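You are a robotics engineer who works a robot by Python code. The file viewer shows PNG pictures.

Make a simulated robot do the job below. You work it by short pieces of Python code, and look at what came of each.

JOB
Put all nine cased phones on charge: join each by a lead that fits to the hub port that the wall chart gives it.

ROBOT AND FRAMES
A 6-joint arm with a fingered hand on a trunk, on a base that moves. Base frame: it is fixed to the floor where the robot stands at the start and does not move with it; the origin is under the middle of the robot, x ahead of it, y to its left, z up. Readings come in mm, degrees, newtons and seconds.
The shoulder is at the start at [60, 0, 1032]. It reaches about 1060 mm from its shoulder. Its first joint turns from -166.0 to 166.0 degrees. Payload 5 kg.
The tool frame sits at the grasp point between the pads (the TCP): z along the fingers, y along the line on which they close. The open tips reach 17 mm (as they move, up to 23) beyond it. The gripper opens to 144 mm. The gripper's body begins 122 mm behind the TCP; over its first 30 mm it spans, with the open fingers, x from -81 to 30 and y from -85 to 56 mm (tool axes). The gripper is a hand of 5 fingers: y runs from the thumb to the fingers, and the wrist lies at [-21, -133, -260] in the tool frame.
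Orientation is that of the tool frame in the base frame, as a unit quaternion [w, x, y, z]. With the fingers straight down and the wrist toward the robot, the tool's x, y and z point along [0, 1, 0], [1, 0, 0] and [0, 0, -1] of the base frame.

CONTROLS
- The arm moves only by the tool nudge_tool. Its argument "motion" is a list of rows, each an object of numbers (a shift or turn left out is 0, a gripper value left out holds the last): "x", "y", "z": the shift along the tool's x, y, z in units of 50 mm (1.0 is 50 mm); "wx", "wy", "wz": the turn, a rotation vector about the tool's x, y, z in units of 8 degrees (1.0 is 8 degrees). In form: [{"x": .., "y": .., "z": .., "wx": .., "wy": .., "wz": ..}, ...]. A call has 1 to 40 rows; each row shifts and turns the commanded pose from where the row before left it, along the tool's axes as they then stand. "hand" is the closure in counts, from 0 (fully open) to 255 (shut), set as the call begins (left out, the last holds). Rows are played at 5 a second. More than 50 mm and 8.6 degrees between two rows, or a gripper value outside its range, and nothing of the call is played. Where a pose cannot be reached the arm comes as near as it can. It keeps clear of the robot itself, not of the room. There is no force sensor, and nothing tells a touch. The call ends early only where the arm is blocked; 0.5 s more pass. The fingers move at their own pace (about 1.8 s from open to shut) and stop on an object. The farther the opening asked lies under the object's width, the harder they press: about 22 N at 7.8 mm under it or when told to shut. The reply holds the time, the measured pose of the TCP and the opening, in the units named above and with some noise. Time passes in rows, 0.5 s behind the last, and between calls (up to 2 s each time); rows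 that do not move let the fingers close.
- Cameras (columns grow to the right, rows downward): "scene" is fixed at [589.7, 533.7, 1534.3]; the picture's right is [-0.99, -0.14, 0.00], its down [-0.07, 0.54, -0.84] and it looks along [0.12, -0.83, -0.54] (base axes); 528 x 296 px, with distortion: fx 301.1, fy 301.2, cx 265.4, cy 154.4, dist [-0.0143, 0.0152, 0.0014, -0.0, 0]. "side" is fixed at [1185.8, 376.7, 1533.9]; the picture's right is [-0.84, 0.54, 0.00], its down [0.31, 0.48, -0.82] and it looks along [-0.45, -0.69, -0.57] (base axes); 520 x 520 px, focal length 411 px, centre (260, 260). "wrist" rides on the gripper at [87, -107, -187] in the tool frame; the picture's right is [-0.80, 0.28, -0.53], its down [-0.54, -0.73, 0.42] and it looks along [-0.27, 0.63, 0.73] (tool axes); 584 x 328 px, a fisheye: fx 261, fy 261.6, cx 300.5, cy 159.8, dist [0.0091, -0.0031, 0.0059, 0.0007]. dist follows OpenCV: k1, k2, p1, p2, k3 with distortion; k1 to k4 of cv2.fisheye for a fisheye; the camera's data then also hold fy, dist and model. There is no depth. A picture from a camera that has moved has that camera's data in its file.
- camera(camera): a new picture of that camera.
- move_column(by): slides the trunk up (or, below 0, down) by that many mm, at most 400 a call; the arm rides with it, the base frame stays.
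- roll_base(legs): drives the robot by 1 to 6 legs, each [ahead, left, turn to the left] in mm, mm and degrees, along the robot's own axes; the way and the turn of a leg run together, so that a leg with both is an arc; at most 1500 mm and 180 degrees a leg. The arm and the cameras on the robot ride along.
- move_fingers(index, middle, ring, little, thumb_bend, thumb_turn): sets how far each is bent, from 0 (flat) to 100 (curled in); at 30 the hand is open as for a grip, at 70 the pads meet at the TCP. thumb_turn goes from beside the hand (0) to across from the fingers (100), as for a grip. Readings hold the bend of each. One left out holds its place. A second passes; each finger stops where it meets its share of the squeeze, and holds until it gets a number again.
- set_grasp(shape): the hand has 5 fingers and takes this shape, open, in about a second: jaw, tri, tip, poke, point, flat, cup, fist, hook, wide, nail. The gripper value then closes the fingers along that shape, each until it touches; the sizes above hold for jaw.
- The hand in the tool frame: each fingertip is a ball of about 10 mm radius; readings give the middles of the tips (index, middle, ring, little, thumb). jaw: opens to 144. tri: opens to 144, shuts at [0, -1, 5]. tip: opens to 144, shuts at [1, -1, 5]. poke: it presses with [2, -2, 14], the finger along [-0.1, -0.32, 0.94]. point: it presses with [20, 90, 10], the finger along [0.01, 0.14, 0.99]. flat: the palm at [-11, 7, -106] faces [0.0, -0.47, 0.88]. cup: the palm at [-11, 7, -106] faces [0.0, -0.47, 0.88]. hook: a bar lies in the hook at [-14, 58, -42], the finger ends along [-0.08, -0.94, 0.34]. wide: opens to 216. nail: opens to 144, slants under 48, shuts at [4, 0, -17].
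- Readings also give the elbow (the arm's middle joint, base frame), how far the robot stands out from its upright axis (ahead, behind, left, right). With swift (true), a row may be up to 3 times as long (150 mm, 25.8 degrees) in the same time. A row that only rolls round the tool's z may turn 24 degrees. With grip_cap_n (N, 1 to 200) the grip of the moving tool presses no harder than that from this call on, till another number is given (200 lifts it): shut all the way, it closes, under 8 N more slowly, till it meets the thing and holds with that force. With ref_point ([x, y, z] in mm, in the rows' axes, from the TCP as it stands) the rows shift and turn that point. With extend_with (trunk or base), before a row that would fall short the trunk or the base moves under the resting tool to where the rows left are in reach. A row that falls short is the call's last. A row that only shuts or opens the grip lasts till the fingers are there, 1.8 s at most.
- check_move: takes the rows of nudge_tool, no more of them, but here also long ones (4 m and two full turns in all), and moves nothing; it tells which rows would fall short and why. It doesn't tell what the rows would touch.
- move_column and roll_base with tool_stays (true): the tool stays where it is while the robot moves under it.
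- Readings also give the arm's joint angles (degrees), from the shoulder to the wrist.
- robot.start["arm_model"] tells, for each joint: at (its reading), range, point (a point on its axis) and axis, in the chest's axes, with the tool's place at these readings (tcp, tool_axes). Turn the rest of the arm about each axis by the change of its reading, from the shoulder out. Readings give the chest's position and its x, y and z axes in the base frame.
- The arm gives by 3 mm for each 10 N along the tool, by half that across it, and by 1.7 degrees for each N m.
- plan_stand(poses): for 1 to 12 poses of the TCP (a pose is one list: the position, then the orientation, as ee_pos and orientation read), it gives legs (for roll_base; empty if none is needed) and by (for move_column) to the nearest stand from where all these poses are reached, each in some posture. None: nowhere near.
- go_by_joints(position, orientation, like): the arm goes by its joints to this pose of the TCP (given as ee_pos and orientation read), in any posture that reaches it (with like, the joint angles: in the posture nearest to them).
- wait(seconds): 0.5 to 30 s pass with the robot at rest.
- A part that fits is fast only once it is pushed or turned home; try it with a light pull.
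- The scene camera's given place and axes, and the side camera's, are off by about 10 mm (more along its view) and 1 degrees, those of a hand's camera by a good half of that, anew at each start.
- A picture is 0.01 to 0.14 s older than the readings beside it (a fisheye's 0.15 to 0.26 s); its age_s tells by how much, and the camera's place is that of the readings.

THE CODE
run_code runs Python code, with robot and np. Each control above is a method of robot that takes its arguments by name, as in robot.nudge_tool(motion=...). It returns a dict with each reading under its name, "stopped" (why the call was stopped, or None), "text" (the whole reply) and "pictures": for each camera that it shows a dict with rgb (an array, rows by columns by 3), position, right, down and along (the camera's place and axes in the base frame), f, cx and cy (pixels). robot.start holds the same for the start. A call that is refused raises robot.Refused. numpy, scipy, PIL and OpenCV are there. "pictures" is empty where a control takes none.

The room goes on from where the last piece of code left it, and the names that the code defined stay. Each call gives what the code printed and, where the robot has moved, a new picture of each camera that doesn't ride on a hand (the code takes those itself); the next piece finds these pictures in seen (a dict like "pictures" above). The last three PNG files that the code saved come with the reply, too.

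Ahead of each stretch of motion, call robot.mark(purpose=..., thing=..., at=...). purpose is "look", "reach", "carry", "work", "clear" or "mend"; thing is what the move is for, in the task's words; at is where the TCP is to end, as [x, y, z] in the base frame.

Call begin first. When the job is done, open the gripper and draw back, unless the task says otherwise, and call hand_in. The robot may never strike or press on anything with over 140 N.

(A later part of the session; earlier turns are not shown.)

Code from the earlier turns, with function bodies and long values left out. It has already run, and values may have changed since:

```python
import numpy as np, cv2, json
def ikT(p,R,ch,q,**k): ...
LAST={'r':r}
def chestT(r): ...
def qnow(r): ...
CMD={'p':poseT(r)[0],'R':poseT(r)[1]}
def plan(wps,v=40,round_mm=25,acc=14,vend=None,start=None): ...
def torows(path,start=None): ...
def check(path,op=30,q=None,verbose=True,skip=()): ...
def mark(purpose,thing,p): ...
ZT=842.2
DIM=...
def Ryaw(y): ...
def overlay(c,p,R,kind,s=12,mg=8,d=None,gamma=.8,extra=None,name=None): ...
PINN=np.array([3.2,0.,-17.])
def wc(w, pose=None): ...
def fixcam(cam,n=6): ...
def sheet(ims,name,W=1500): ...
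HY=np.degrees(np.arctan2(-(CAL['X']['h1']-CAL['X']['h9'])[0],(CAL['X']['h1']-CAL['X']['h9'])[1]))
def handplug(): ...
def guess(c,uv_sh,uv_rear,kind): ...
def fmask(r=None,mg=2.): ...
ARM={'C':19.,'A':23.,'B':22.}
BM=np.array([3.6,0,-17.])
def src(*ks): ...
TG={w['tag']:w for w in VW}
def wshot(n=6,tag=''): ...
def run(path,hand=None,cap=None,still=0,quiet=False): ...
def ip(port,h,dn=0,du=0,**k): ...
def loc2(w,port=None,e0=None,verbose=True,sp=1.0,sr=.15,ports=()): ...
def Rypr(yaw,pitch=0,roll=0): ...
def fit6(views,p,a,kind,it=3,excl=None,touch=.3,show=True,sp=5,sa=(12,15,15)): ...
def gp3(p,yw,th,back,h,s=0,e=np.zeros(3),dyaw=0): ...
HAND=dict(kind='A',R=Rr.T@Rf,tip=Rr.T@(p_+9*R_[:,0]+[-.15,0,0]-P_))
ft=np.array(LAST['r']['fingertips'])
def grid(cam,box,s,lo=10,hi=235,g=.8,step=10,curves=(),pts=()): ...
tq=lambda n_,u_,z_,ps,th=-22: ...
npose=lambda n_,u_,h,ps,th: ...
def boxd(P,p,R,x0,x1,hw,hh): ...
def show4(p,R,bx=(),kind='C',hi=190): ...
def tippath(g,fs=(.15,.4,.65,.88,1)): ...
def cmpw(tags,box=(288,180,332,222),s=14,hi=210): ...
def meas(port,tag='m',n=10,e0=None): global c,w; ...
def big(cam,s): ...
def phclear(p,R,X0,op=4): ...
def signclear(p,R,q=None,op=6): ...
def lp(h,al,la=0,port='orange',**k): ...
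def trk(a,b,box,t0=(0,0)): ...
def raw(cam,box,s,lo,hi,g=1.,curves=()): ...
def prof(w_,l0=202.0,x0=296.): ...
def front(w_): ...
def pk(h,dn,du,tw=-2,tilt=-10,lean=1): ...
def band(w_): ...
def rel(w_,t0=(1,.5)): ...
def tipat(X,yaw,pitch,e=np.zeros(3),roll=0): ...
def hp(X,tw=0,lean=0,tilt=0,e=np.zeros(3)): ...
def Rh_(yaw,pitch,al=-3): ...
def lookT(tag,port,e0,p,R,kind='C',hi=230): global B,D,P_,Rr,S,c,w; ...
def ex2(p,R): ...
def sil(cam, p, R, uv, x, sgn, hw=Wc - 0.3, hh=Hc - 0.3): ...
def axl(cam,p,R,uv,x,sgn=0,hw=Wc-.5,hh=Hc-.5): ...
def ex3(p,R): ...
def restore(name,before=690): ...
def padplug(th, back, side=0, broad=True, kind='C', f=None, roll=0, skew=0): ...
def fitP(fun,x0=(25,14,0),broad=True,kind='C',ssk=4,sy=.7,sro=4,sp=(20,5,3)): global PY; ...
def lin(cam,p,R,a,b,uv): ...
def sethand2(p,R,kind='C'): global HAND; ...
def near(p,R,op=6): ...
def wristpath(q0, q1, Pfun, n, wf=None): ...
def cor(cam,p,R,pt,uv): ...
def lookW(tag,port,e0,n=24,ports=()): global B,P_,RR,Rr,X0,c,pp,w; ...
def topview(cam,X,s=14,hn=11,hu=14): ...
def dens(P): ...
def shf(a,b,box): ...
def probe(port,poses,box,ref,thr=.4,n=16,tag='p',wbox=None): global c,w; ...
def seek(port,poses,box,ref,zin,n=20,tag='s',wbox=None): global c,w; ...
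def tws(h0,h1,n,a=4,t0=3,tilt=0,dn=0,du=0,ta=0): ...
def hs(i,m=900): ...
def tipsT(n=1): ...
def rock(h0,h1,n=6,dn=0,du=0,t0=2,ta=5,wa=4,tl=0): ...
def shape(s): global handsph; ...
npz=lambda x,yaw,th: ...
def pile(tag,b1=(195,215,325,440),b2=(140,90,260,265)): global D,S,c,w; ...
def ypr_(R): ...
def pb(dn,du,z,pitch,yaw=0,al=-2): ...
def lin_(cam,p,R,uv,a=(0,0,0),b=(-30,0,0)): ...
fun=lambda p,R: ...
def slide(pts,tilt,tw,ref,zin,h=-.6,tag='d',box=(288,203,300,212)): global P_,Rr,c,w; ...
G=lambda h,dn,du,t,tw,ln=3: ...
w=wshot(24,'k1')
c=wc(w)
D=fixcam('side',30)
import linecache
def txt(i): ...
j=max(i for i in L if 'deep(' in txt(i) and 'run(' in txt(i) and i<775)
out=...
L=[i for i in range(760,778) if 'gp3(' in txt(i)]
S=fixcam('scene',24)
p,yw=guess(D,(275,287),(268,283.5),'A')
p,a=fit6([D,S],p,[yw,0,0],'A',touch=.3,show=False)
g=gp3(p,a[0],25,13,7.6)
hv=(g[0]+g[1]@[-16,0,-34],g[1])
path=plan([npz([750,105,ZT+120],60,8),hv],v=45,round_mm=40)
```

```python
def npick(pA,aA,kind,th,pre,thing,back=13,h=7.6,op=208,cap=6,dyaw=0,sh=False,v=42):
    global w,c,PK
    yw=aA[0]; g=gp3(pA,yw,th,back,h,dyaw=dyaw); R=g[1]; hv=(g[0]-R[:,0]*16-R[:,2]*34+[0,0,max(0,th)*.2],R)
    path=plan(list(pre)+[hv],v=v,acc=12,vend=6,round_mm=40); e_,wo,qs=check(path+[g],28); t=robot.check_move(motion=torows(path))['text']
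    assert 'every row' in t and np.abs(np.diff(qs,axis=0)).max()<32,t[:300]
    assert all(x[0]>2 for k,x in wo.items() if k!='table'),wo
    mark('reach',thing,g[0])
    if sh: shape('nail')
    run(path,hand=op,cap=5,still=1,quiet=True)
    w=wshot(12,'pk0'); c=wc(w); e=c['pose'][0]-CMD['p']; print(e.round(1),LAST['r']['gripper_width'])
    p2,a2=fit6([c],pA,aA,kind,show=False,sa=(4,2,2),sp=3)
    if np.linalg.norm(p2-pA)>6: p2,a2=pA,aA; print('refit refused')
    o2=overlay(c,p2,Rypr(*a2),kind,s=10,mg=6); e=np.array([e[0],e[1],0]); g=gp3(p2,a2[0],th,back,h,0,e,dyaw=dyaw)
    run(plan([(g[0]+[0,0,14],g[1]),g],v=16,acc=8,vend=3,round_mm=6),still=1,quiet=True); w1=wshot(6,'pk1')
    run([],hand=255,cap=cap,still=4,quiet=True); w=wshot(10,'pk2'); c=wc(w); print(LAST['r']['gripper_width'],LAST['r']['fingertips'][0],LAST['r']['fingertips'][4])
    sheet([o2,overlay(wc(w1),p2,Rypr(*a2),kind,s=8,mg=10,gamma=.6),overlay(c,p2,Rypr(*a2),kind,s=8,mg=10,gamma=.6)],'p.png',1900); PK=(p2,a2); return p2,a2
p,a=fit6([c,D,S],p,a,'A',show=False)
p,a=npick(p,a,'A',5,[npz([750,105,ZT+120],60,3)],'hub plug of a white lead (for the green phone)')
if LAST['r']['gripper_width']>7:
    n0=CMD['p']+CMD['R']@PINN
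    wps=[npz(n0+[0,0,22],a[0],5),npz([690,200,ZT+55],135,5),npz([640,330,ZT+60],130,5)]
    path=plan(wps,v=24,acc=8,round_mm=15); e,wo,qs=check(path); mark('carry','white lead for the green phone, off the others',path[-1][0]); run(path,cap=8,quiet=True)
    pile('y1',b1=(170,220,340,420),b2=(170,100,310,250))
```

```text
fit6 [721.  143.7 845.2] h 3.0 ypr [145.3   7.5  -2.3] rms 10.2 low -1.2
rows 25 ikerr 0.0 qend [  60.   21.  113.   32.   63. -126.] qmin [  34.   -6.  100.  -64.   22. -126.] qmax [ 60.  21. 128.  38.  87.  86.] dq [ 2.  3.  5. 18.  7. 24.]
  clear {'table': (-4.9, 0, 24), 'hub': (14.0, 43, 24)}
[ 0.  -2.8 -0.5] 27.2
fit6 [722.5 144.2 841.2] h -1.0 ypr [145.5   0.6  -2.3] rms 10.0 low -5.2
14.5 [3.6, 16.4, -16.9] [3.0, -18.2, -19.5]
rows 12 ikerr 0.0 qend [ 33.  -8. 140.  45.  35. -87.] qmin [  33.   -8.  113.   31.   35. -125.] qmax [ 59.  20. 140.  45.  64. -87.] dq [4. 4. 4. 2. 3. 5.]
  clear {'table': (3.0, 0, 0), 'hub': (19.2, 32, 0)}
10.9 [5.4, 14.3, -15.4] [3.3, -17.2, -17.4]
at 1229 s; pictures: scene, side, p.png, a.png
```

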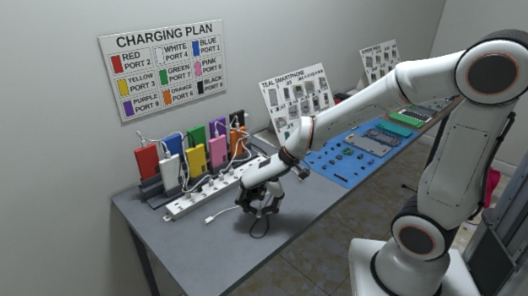

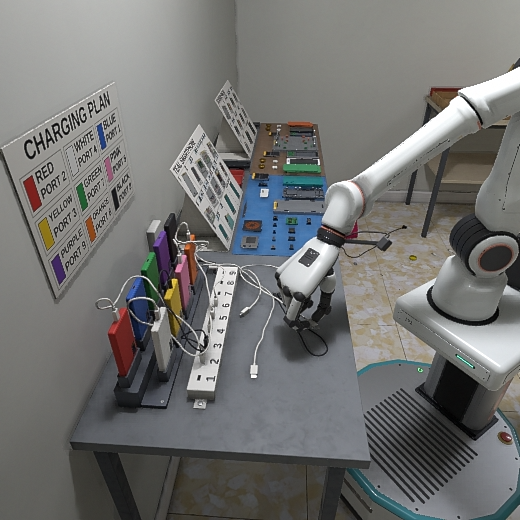

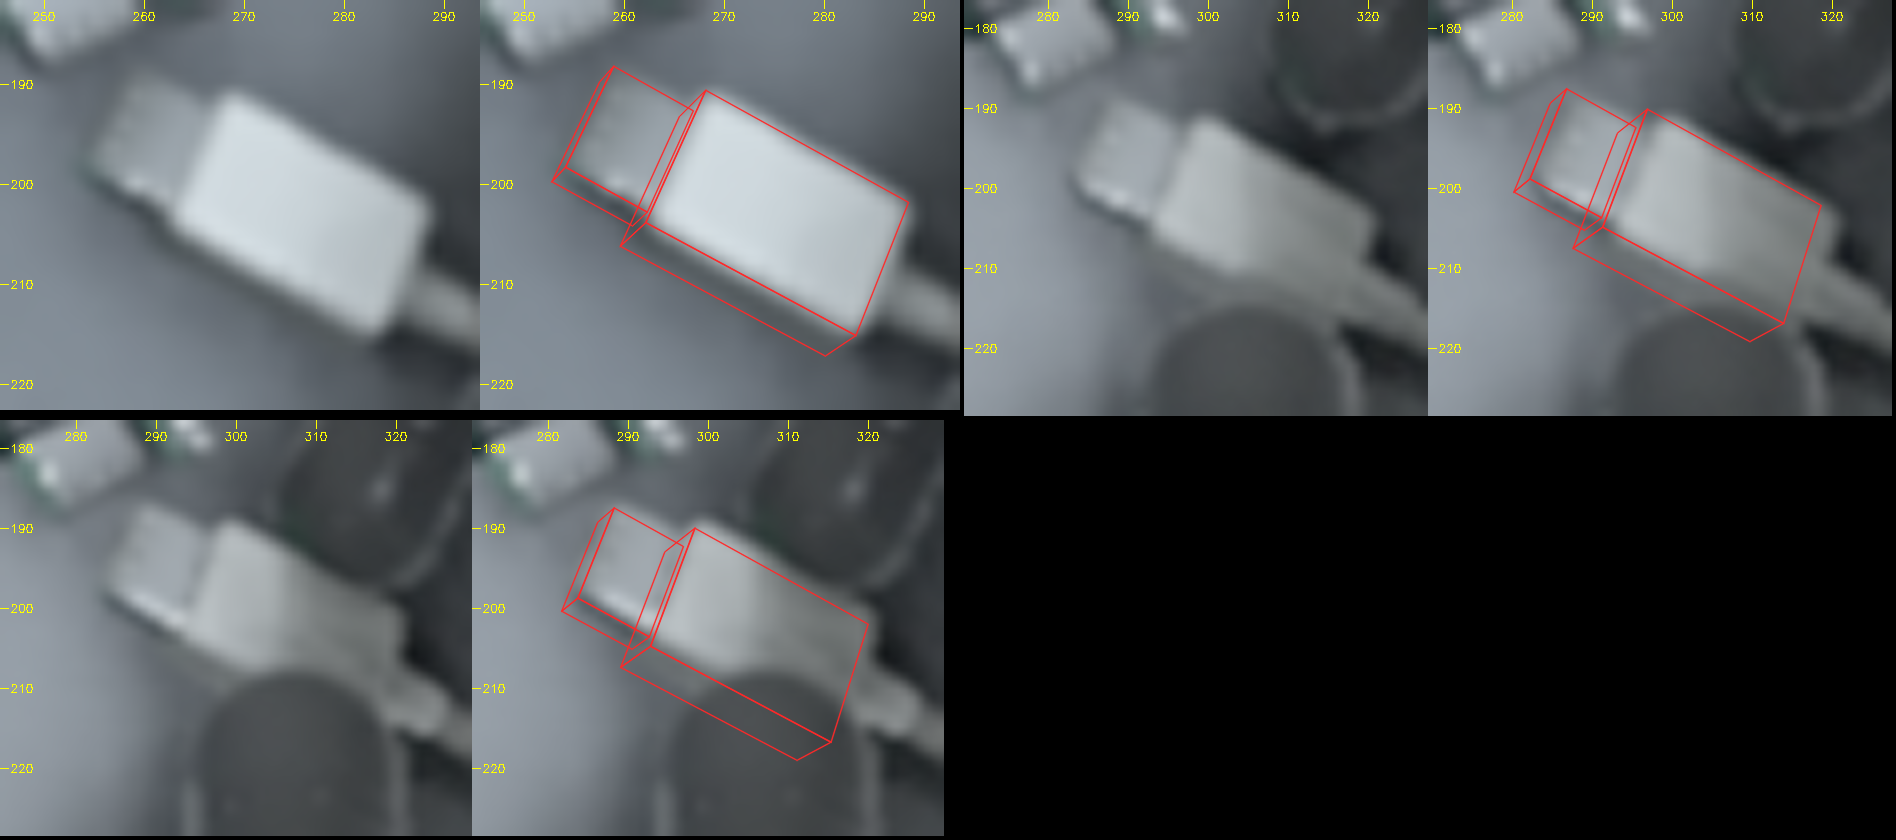

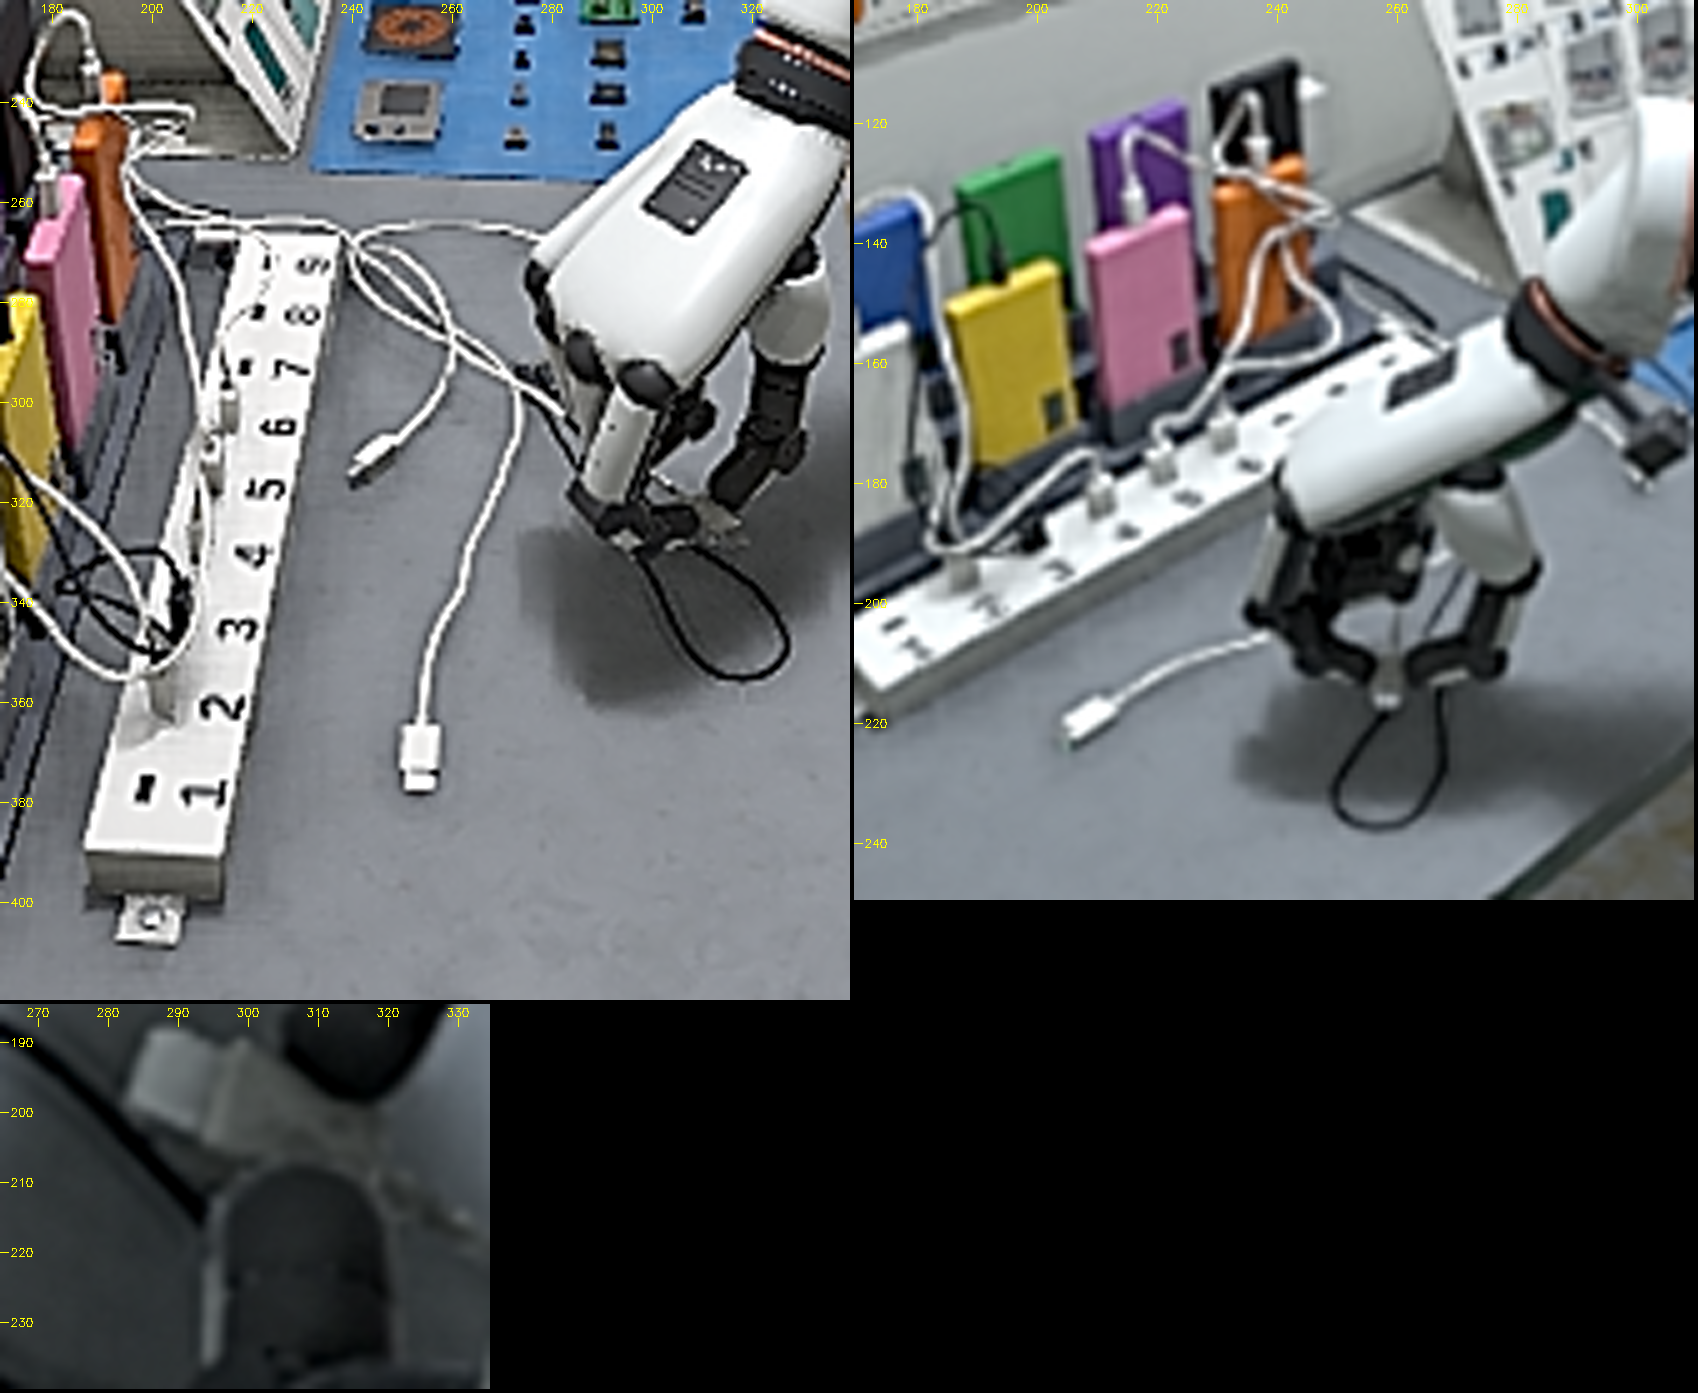

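```python
wps=[npz([625,450,ZT+70],122,5),npz([625,560,ZT+70],112,5)]
path=plan(wps,v=26,acc=8,round_mm=25); e,wo,qs=check(path); assert np.abs(np.diff(qs,axis=0)).max()<32
mark('carry','white lead for the green phone, off the others',path[-1][0]); run(path,quiet=True)
w=wshot(4,'y2'); c=wc(w); D=fixcam('side',10); S=fixcam('scene',8); print(LAST['r']['gripper_width'])
sheet([grid(D,(180,240,350,420),6,step=20),grid(S,(190,130,310,250),7,step=20),grid(c,(265,175,335,240),5,step=10)],'a.png',1960)
```

```text
rows 12 ikerr 0.0 qend [ -9.   2. 128. -42.  20.  52.] qmin [ -9.  -9. 128. -42.  14. -85.] qmax [ 32.   2. 140.  46.  34.  52.] dq [ 5.  2.  2. 17.  4. 22.]
  clear {'table': (48.1, 0, 0)}
10.9
at 1233 s; pictures: scene, side, a.png
```

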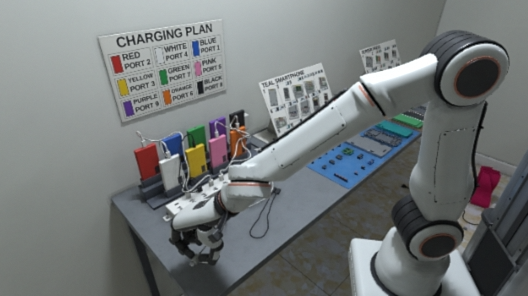

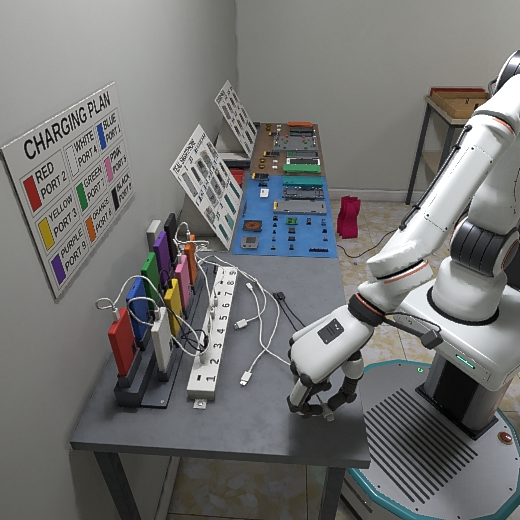

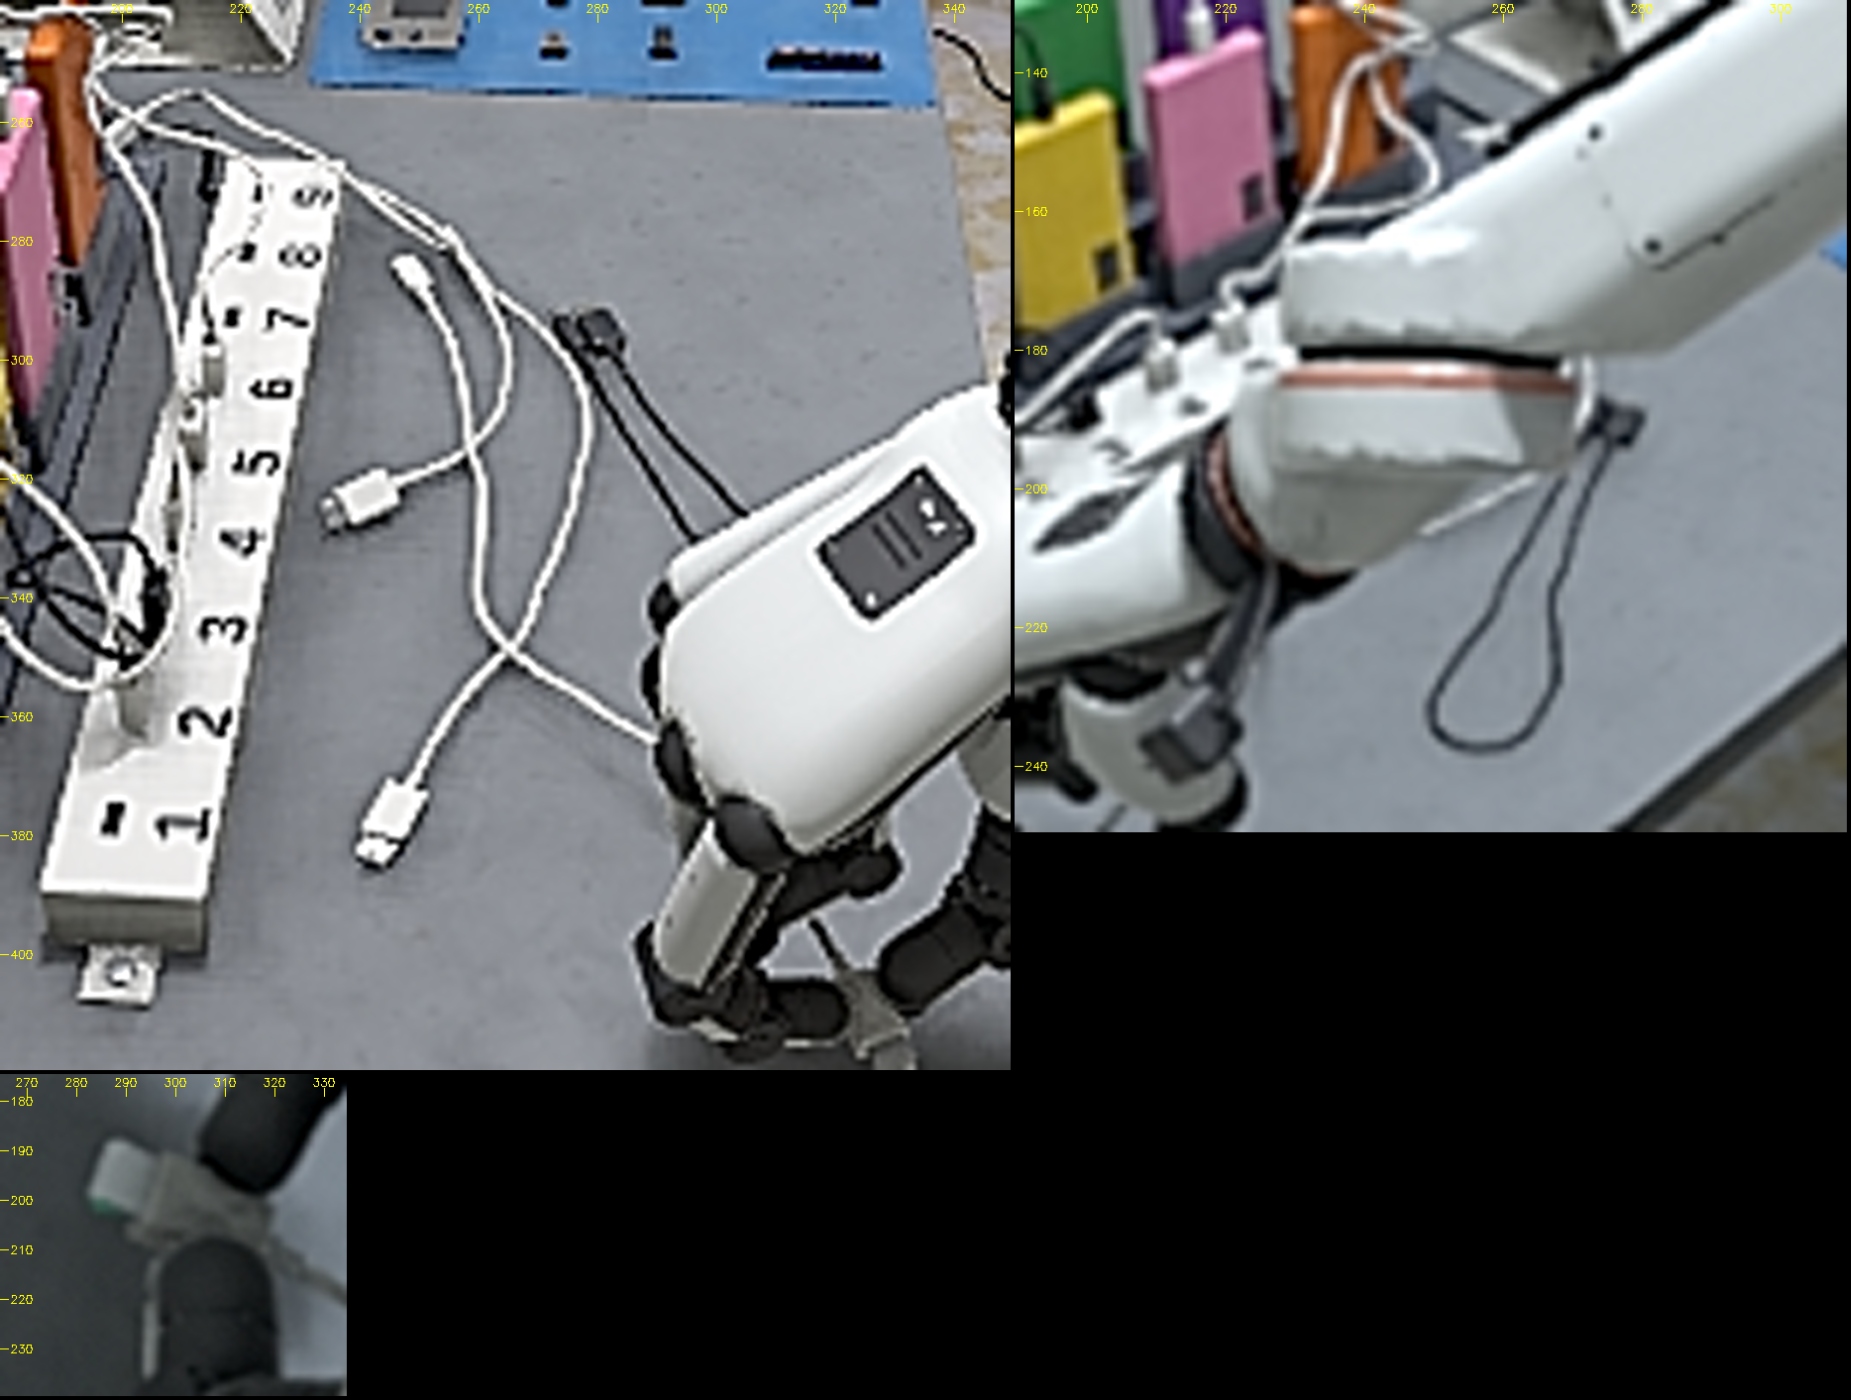

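```python
yw=115; tgt=np.array([655,535,ZT+7.9]); e0=np.array([-.5,-1,0])
g=npz(tgt-e0,yw,25); path=plan([npz(tgt+[0,0,25],yw,22),g],v=20,acc=8,vend=3,round_mm=10); e,wo,qs=check(path); assert np.abs(np.diff(qs,axis=0)).max()<32
mark('carry','hub plug of the white lead for the blue phone',g[0]); run(path,still=1,quiet=True)
run([],hand=210,still=1,quiet=True); w=wshot(12,'YA0'); c=wc(w); e=c['pose'][0]-CMD['p']; print(e.round(1),LAST['r']['gripper_width'])
n0=c['pose'][0]+c['pose'][1]@PINN; p=n0+Ryaw(yw)[:,0]*13; p[2]=ZT+3.9; D=fixcam('side',12)
p,a=fit6([c,D],p,[yw,0,0],'A',show=False,sa=(10,2,2),sp=4,touch=.1)
sheet([overlay(c,p,Rypr(*a),'A',s=12,mg=10,gamma=.6),overlay(D,p,Rypr(*a),'A',s=18,mg=8,gamma=.7)],'a.png',1900)
ft=np.array(LAST['r']['fingertips']); print('balls',(ft[[0,4]]@c['pose'][1].T+c['pose'][0]-[0,0,ZT]).round(1))
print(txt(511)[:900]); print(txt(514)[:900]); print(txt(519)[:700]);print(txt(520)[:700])
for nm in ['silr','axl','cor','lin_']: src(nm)
```

```text
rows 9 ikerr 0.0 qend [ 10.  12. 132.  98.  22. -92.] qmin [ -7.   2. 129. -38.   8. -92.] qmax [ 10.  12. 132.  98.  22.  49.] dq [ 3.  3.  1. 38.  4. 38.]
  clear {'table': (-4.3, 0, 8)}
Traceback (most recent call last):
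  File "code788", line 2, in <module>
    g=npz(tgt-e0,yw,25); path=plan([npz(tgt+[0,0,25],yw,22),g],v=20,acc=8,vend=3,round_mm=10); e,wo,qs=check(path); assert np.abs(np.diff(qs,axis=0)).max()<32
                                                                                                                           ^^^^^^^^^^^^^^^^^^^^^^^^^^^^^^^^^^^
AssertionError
at 1233 s; pictures: none, as the robot has not moved
```

```python
yw=120; tgt=np.array([655,530,ZT+7.9]); e0=np.array([-.5,-1,0])
g=npz(tgt-e0,yw,25); path=plan([npz(tgt+[0,0,25],yw,22),g],v=13,acc=8,vend=3,round_mm=10); e,wo,qs=check(path); assert np.abs(np.diff(qs,axis=0)).max()<34
mark('carry','hub plug of the white lead for the blue phone',g[0]); run(path,still=1,quiet=True)
run([],hand=210,still=1,quiet=True); w=wshot(12,'YA0'); c=wc(w); e=c['pose'][0]-CMD['p']; print(e.round(1),LAST['r']['gripper_width'])
n0=c['pose'][0]+c['pose'][1]@PINN; p=n0+Ryaw(yw)[:,0]*13; p[2]=ZT+3.9; D=fixcam('side',12)
p,a=fit6([c,D],p,[yw,0,0],'A',show=False,sa=(10,2,2),sp=4,touch=.1)
sheet([overlay(c,p,Rypr(*a),'A',s=12,mg=10,gamma=.6),overlay(D,p,Rypr(*a),'A',s=18,mg=8,gamma=.7)],'a.png',1900)
ft=np.array(LAST['r']['fingertips']); print('balls',(ft[[0,4]]@c['pose'][1].T+c['pose'][0]-[0,0,ZT]).round(1))
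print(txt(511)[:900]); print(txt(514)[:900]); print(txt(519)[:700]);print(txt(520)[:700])
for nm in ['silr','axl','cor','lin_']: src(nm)
```

```text
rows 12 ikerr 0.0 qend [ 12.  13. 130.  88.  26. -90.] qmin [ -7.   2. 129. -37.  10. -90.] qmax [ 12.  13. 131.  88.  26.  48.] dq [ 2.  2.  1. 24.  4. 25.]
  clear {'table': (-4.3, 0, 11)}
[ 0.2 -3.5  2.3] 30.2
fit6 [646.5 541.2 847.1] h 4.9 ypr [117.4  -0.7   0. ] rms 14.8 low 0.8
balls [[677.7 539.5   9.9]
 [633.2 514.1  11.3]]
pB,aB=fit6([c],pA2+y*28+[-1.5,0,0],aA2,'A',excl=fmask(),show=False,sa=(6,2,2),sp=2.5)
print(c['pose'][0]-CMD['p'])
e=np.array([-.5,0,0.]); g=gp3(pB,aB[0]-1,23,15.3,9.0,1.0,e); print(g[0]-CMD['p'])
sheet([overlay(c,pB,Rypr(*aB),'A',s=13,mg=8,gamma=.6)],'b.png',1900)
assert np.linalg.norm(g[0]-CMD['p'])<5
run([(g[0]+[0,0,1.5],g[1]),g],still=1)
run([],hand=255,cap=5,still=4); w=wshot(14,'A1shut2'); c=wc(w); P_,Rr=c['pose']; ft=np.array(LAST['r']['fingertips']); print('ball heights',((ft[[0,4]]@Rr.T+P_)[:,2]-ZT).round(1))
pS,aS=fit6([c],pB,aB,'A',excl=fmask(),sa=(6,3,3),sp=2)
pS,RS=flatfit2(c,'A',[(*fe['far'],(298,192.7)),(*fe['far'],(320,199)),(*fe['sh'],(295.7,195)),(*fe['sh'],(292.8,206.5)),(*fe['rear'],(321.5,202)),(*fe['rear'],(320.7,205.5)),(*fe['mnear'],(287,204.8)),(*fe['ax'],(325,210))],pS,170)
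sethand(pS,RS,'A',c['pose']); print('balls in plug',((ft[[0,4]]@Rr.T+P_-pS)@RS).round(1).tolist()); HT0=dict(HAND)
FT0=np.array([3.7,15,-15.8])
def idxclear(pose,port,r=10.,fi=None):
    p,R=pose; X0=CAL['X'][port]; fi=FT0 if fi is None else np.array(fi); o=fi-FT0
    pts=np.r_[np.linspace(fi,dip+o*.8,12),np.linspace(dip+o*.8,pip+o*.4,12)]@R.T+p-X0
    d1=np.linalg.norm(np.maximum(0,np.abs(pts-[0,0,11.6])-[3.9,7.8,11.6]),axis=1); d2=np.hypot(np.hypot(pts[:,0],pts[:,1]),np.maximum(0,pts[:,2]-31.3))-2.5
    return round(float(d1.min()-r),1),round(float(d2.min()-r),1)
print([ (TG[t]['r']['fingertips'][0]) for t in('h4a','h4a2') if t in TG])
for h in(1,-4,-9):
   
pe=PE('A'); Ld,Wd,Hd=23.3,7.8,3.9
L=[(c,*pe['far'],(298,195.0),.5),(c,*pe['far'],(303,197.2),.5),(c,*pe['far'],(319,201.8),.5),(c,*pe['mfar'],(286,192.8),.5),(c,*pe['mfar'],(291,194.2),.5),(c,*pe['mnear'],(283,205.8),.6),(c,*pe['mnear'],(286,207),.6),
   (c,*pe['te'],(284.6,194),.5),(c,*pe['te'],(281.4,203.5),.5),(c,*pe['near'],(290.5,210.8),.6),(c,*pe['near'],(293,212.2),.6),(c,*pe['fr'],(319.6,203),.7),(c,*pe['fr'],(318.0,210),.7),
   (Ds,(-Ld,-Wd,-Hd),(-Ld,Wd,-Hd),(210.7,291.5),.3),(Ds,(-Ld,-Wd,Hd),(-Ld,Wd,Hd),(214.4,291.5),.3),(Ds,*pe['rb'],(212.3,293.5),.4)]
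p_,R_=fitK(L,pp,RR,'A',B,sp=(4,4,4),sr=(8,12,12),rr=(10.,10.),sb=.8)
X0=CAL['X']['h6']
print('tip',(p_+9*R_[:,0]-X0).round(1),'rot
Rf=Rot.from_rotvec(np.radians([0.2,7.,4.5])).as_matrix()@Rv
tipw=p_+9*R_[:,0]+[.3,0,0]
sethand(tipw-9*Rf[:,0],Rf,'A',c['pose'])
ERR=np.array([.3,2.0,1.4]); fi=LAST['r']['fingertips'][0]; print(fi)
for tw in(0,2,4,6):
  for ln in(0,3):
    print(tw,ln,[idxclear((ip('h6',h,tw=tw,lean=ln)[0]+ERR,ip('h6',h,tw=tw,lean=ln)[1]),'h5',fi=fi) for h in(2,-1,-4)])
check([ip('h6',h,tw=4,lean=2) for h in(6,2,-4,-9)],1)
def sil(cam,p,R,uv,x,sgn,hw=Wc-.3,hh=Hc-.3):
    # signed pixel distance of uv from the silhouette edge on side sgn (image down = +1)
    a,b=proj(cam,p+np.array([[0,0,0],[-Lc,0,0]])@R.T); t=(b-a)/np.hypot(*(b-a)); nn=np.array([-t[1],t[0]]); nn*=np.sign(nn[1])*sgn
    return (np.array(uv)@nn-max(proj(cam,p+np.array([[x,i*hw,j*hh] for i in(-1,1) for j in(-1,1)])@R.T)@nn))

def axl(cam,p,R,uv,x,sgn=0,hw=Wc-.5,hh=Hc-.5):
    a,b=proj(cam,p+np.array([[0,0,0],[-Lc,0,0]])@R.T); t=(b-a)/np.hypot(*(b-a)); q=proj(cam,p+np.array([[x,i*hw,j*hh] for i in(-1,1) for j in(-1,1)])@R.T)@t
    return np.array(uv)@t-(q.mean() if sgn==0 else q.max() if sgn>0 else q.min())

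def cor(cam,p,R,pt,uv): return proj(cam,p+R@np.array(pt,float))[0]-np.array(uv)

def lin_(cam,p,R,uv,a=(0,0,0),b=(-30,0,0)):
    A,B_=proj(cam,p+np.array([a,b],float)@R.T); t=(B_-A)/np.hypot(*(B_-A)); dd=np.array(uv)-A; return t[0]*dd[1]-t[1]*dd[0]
at 1238 s; pictures: scene, side, a.png
```

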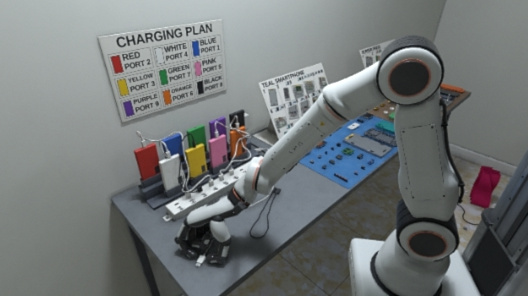

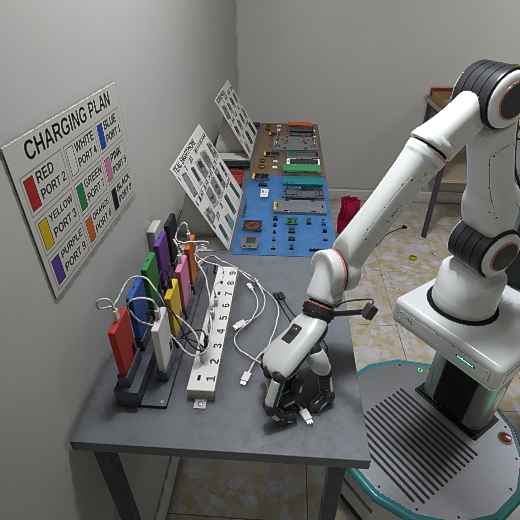

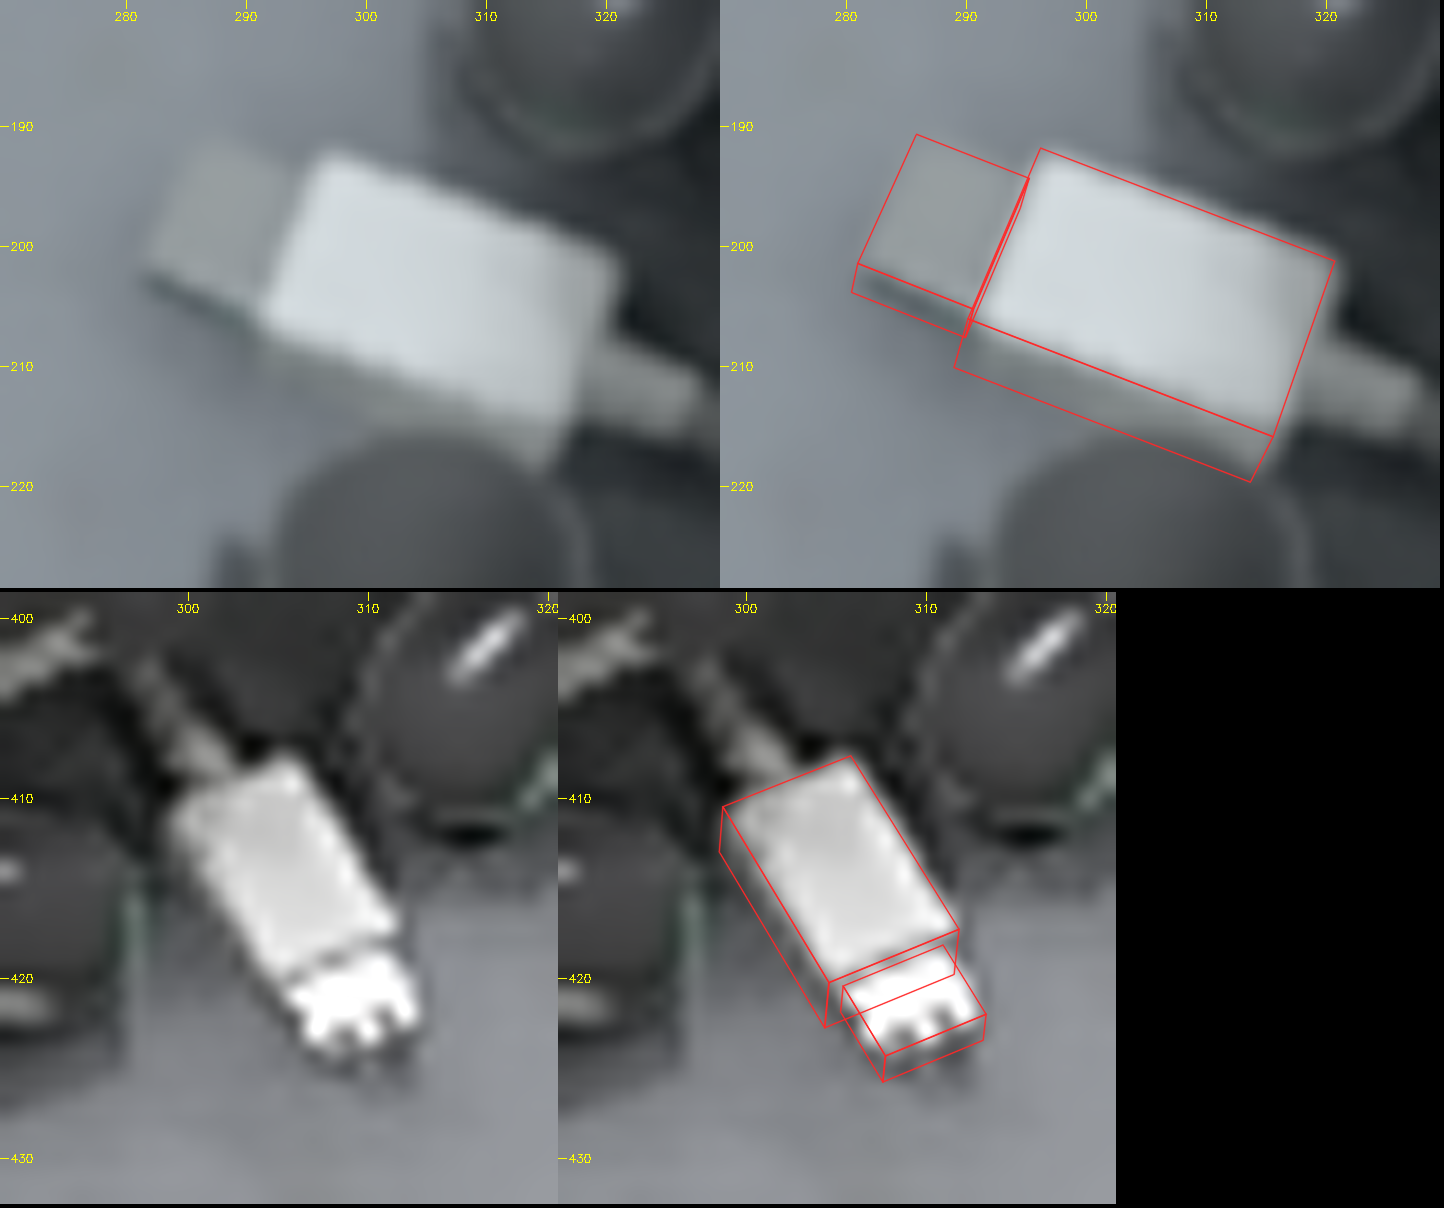

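```python
g=gp3(p,a[0]+1,25,15,7.9,0,np.array([e[0],e[1],0])); print((g[0]-CMD['p']).round(1)); assert np.linalg.norm(g[0]-CMD['p'])<5
mark('reach','hub plug of the white lead for the blue phone',g[0]); run([g],quiet=True)
run([],hand=255,cap=5,still=4,quiet=True); w=wshot(10,'YA1'); c=wc(w); P_,Rr=c['pose']; print(LAST['r']['gripper_width'],LAST['r']['fingertips'][0],LAST['r']['fingertips'][4]); D=fixcam('side',8)
pS,aS=fit6([c,D],p,a,'A',excl=fmask(),sa=(6,2,2),sp=2,show=False); o1=overlay(c,pS,Rypr(*aS),'A',s=10,mg=8,gamma=.6)
sethand2(pS,Rypr(*aS),'A'); print(HAND['tip'].round(1),HAND['R'].round(2)); ERR=np.array([.3,1.,1.4]); port='h1'
g=ip('h1',9); n0=CMD['p']+CMD['R']@PINN
path=plan([(CMD['p']+[0,0,24],CMD['R']),npz([700,520,ZT+72],150,-5),npz([785,492,ZT+92],176,-46),ip('h1',32,dn=-12),g],v=28,acc=7,vend=4,round_mm=22); _,wo,qs=check(path,12)
if np.abs(np.diff(qs,axis=0)).max()<34 and wo['hub'][0]>4:
    mark('carry','hub plug of the blue phone\'s lead to port 1',g[0]); run(path,still=1,quiet=True)
    w=wshot(12,'YA2'); c=loc2(w,'h1',e0=ERR); P_,Rr=c['pose']; D=fixcam('side',14); S=fixcam('scene',14); print(LAST['r']['gripper_width'],LAST['r']['fingertips'][0],LAST['r']['fingertips'][4])
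    ph,Rh=handplug(); pp,RR=P_+Rr@ph,Rr@Rh
    sheet([o1,overlay(c,pp,RR,'A',s=12,mg=14,gamma=.7),overlay(D,pp,RR,'A',s=18,mg=8,gamma=.7),overlay(S,pp,RR,'A',s=18,mg=8,gamma=.7)],'a.png',1960)
```

```text
[-2.   0.5  0. ]
19.6 [3.6, 19.5, -17.7] [4.2, -16.7, -20.2]
fit6 [645.7 541.1 846.3] h 4.1 ypr [117.1  -3.7  -2.4] rms 20.0 low -1.6
[23.6  0.8 -4.5] [[ 0.93  0.01  0.36]
 [ 0.03 -1.   -0.05]
 [ 0.36  0.05 -0.93]]
rows 29 ikerr 388.8 qend [  15.   18.  120.  143.   32. -172.] qmin [   8.    7.  119.   35.   13. -172.] qmax [ 15.  18. 131. 143.  32. -72.] dq [ 1.  2.  2. 14.  3. 19.]
  clear {'table': (2.5, 0, 0), 'hub': (15.1, 14, 28), 'front': (60.3, 0, 28), 'rack': (50.5, 0, 28), 'plate': (49.9, 0, 28)}
Traceback (most recent call last):
  File "code790", line 9, in <module>
    mark('carry','hub plug of the blue phone\'s lead to port 1',g[0]); run(path,still=1,quiet=True)
                                                                       ~~~^^^^^^^^^^^^^^^^^^^^^^^^^
  File "code200", line 6, in run
    assert e<1.0,('ik error',e)
           ^^^^^
AssertionError: ('ik error', np.float64(388.8130256570841))
at 1239 s; pictures: scene, side
```

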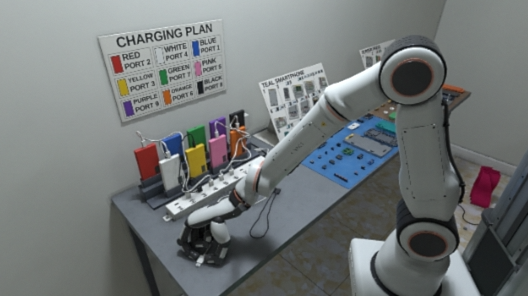

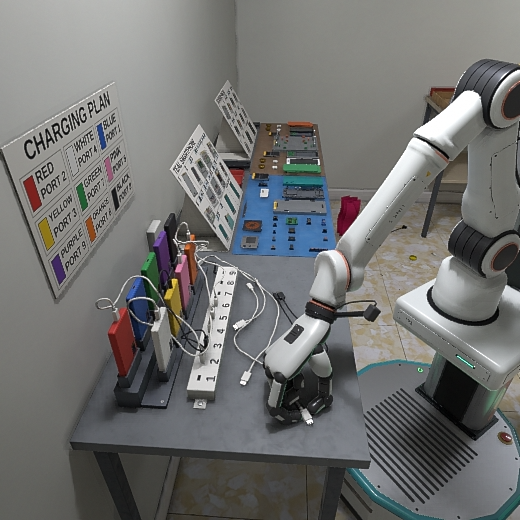

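```python
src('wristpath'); ch=chestT(LAST['r']); q0=qnow(LAST['r']); print(q0)
for t in ('s1','s13','h4a'):
    if t in TG: print(t,qnow(TG[t]['r']))
for qg in ([15,18,120,-37,-32,-20],[15,18,120,143,32,160],[15,18,120,-100,-32,40]):
    q,e_,s_=ikT(*ip('h1',9),ch,np.array(qg,float)); print(q.round(0),round(e_,2))
print([j['range'] for j in robot.start['arm_model']['joints']] if isinstance(robot.start['arm_model'],dict) and 'joints' in robot.start['arm_model'] else str(robot.start['arm_model'])[:600])
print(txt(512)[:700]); print(TG['A1shut3']['r']['gripper_width'],TG['A1shut3']['r']['fingertips'][0],TG['A1shut3']['r']['fingertips'][4],TG['s1']['r']['gripper_width'],TG['s1']['r']['fingertips'][0],TG['s1']['r']['fingertips'][4])
sheet([o1,overlay(D,pS,Rypr(*aS),'A',s=18,mg=12,gamma=.7),grid(wc(TG['A1shut3']),(270,180,335,230),10,g=.6),grid(wc(TG['s1']),(270,180,335,230),10,g=.6)],'a.png',1960)
```

```text
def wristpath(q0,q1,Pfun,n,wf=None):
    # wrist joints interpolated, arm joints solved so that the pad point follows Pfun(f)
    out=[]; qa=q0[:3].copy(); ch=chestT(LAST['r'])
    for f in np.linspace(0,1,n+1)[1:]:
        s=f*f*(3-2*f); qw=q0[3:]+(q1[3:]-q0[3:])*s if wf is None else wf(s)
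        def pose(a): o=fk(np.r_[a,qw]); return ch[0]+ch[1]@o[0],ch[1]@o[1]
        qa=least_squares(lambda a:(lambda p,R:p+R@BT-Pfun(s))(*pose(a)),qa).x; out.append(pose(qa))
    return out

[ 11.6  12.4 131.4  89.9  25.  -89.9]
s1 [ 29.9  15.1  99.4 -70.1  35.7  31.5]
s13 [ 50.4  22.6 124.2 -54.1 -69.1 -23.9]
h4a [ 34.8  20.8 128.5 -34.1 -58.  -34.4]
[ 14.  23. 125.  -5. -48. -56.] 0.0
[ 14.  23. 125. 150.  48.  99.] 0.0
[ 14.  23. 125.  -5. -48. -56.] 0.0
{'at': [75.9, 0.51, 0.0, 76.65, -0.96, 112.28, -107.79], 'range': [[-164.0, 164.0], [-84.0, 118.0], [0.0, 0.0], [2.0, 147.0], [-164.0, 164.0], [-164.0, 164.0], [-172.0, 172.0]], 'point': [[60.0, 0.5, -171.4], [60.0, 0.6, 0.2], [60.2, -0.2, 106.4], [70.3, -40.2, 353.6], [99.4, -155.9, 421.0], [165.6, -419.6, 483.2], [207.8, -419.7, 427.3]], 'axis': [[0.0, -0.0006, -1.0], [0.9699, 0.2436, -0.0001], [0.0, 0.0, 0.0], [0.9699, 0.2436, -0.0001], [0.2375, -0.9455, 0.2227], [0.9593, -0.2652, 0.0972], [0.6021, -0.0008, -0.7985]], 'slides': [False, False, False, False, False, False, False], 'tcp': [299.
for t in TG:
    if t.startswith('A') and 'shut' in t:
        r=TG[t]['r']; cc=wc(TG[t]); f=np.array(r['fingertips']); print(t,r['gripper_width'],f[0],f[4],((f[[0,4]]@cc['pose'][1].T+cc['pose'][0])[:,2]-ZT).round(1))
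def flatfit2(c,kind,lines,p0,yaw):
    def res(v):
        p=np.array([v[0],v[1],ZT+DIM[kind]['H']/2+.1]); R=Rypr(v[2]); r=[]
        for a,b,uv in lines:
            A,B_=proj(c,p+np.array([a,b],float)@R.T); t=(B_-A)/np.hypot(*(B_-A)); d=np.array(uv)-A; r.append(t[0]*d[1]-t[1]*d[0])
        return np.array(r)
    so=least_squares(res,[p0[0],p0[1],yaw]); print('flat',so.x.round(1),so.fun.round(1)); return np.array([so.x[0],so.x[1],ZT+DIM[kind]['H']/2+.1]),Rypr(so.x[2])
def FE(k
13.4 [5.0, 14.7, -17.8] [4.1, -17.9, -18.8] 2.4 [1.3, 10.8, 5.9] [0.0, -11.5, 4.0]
at 1239 s; pictures: a.png
```

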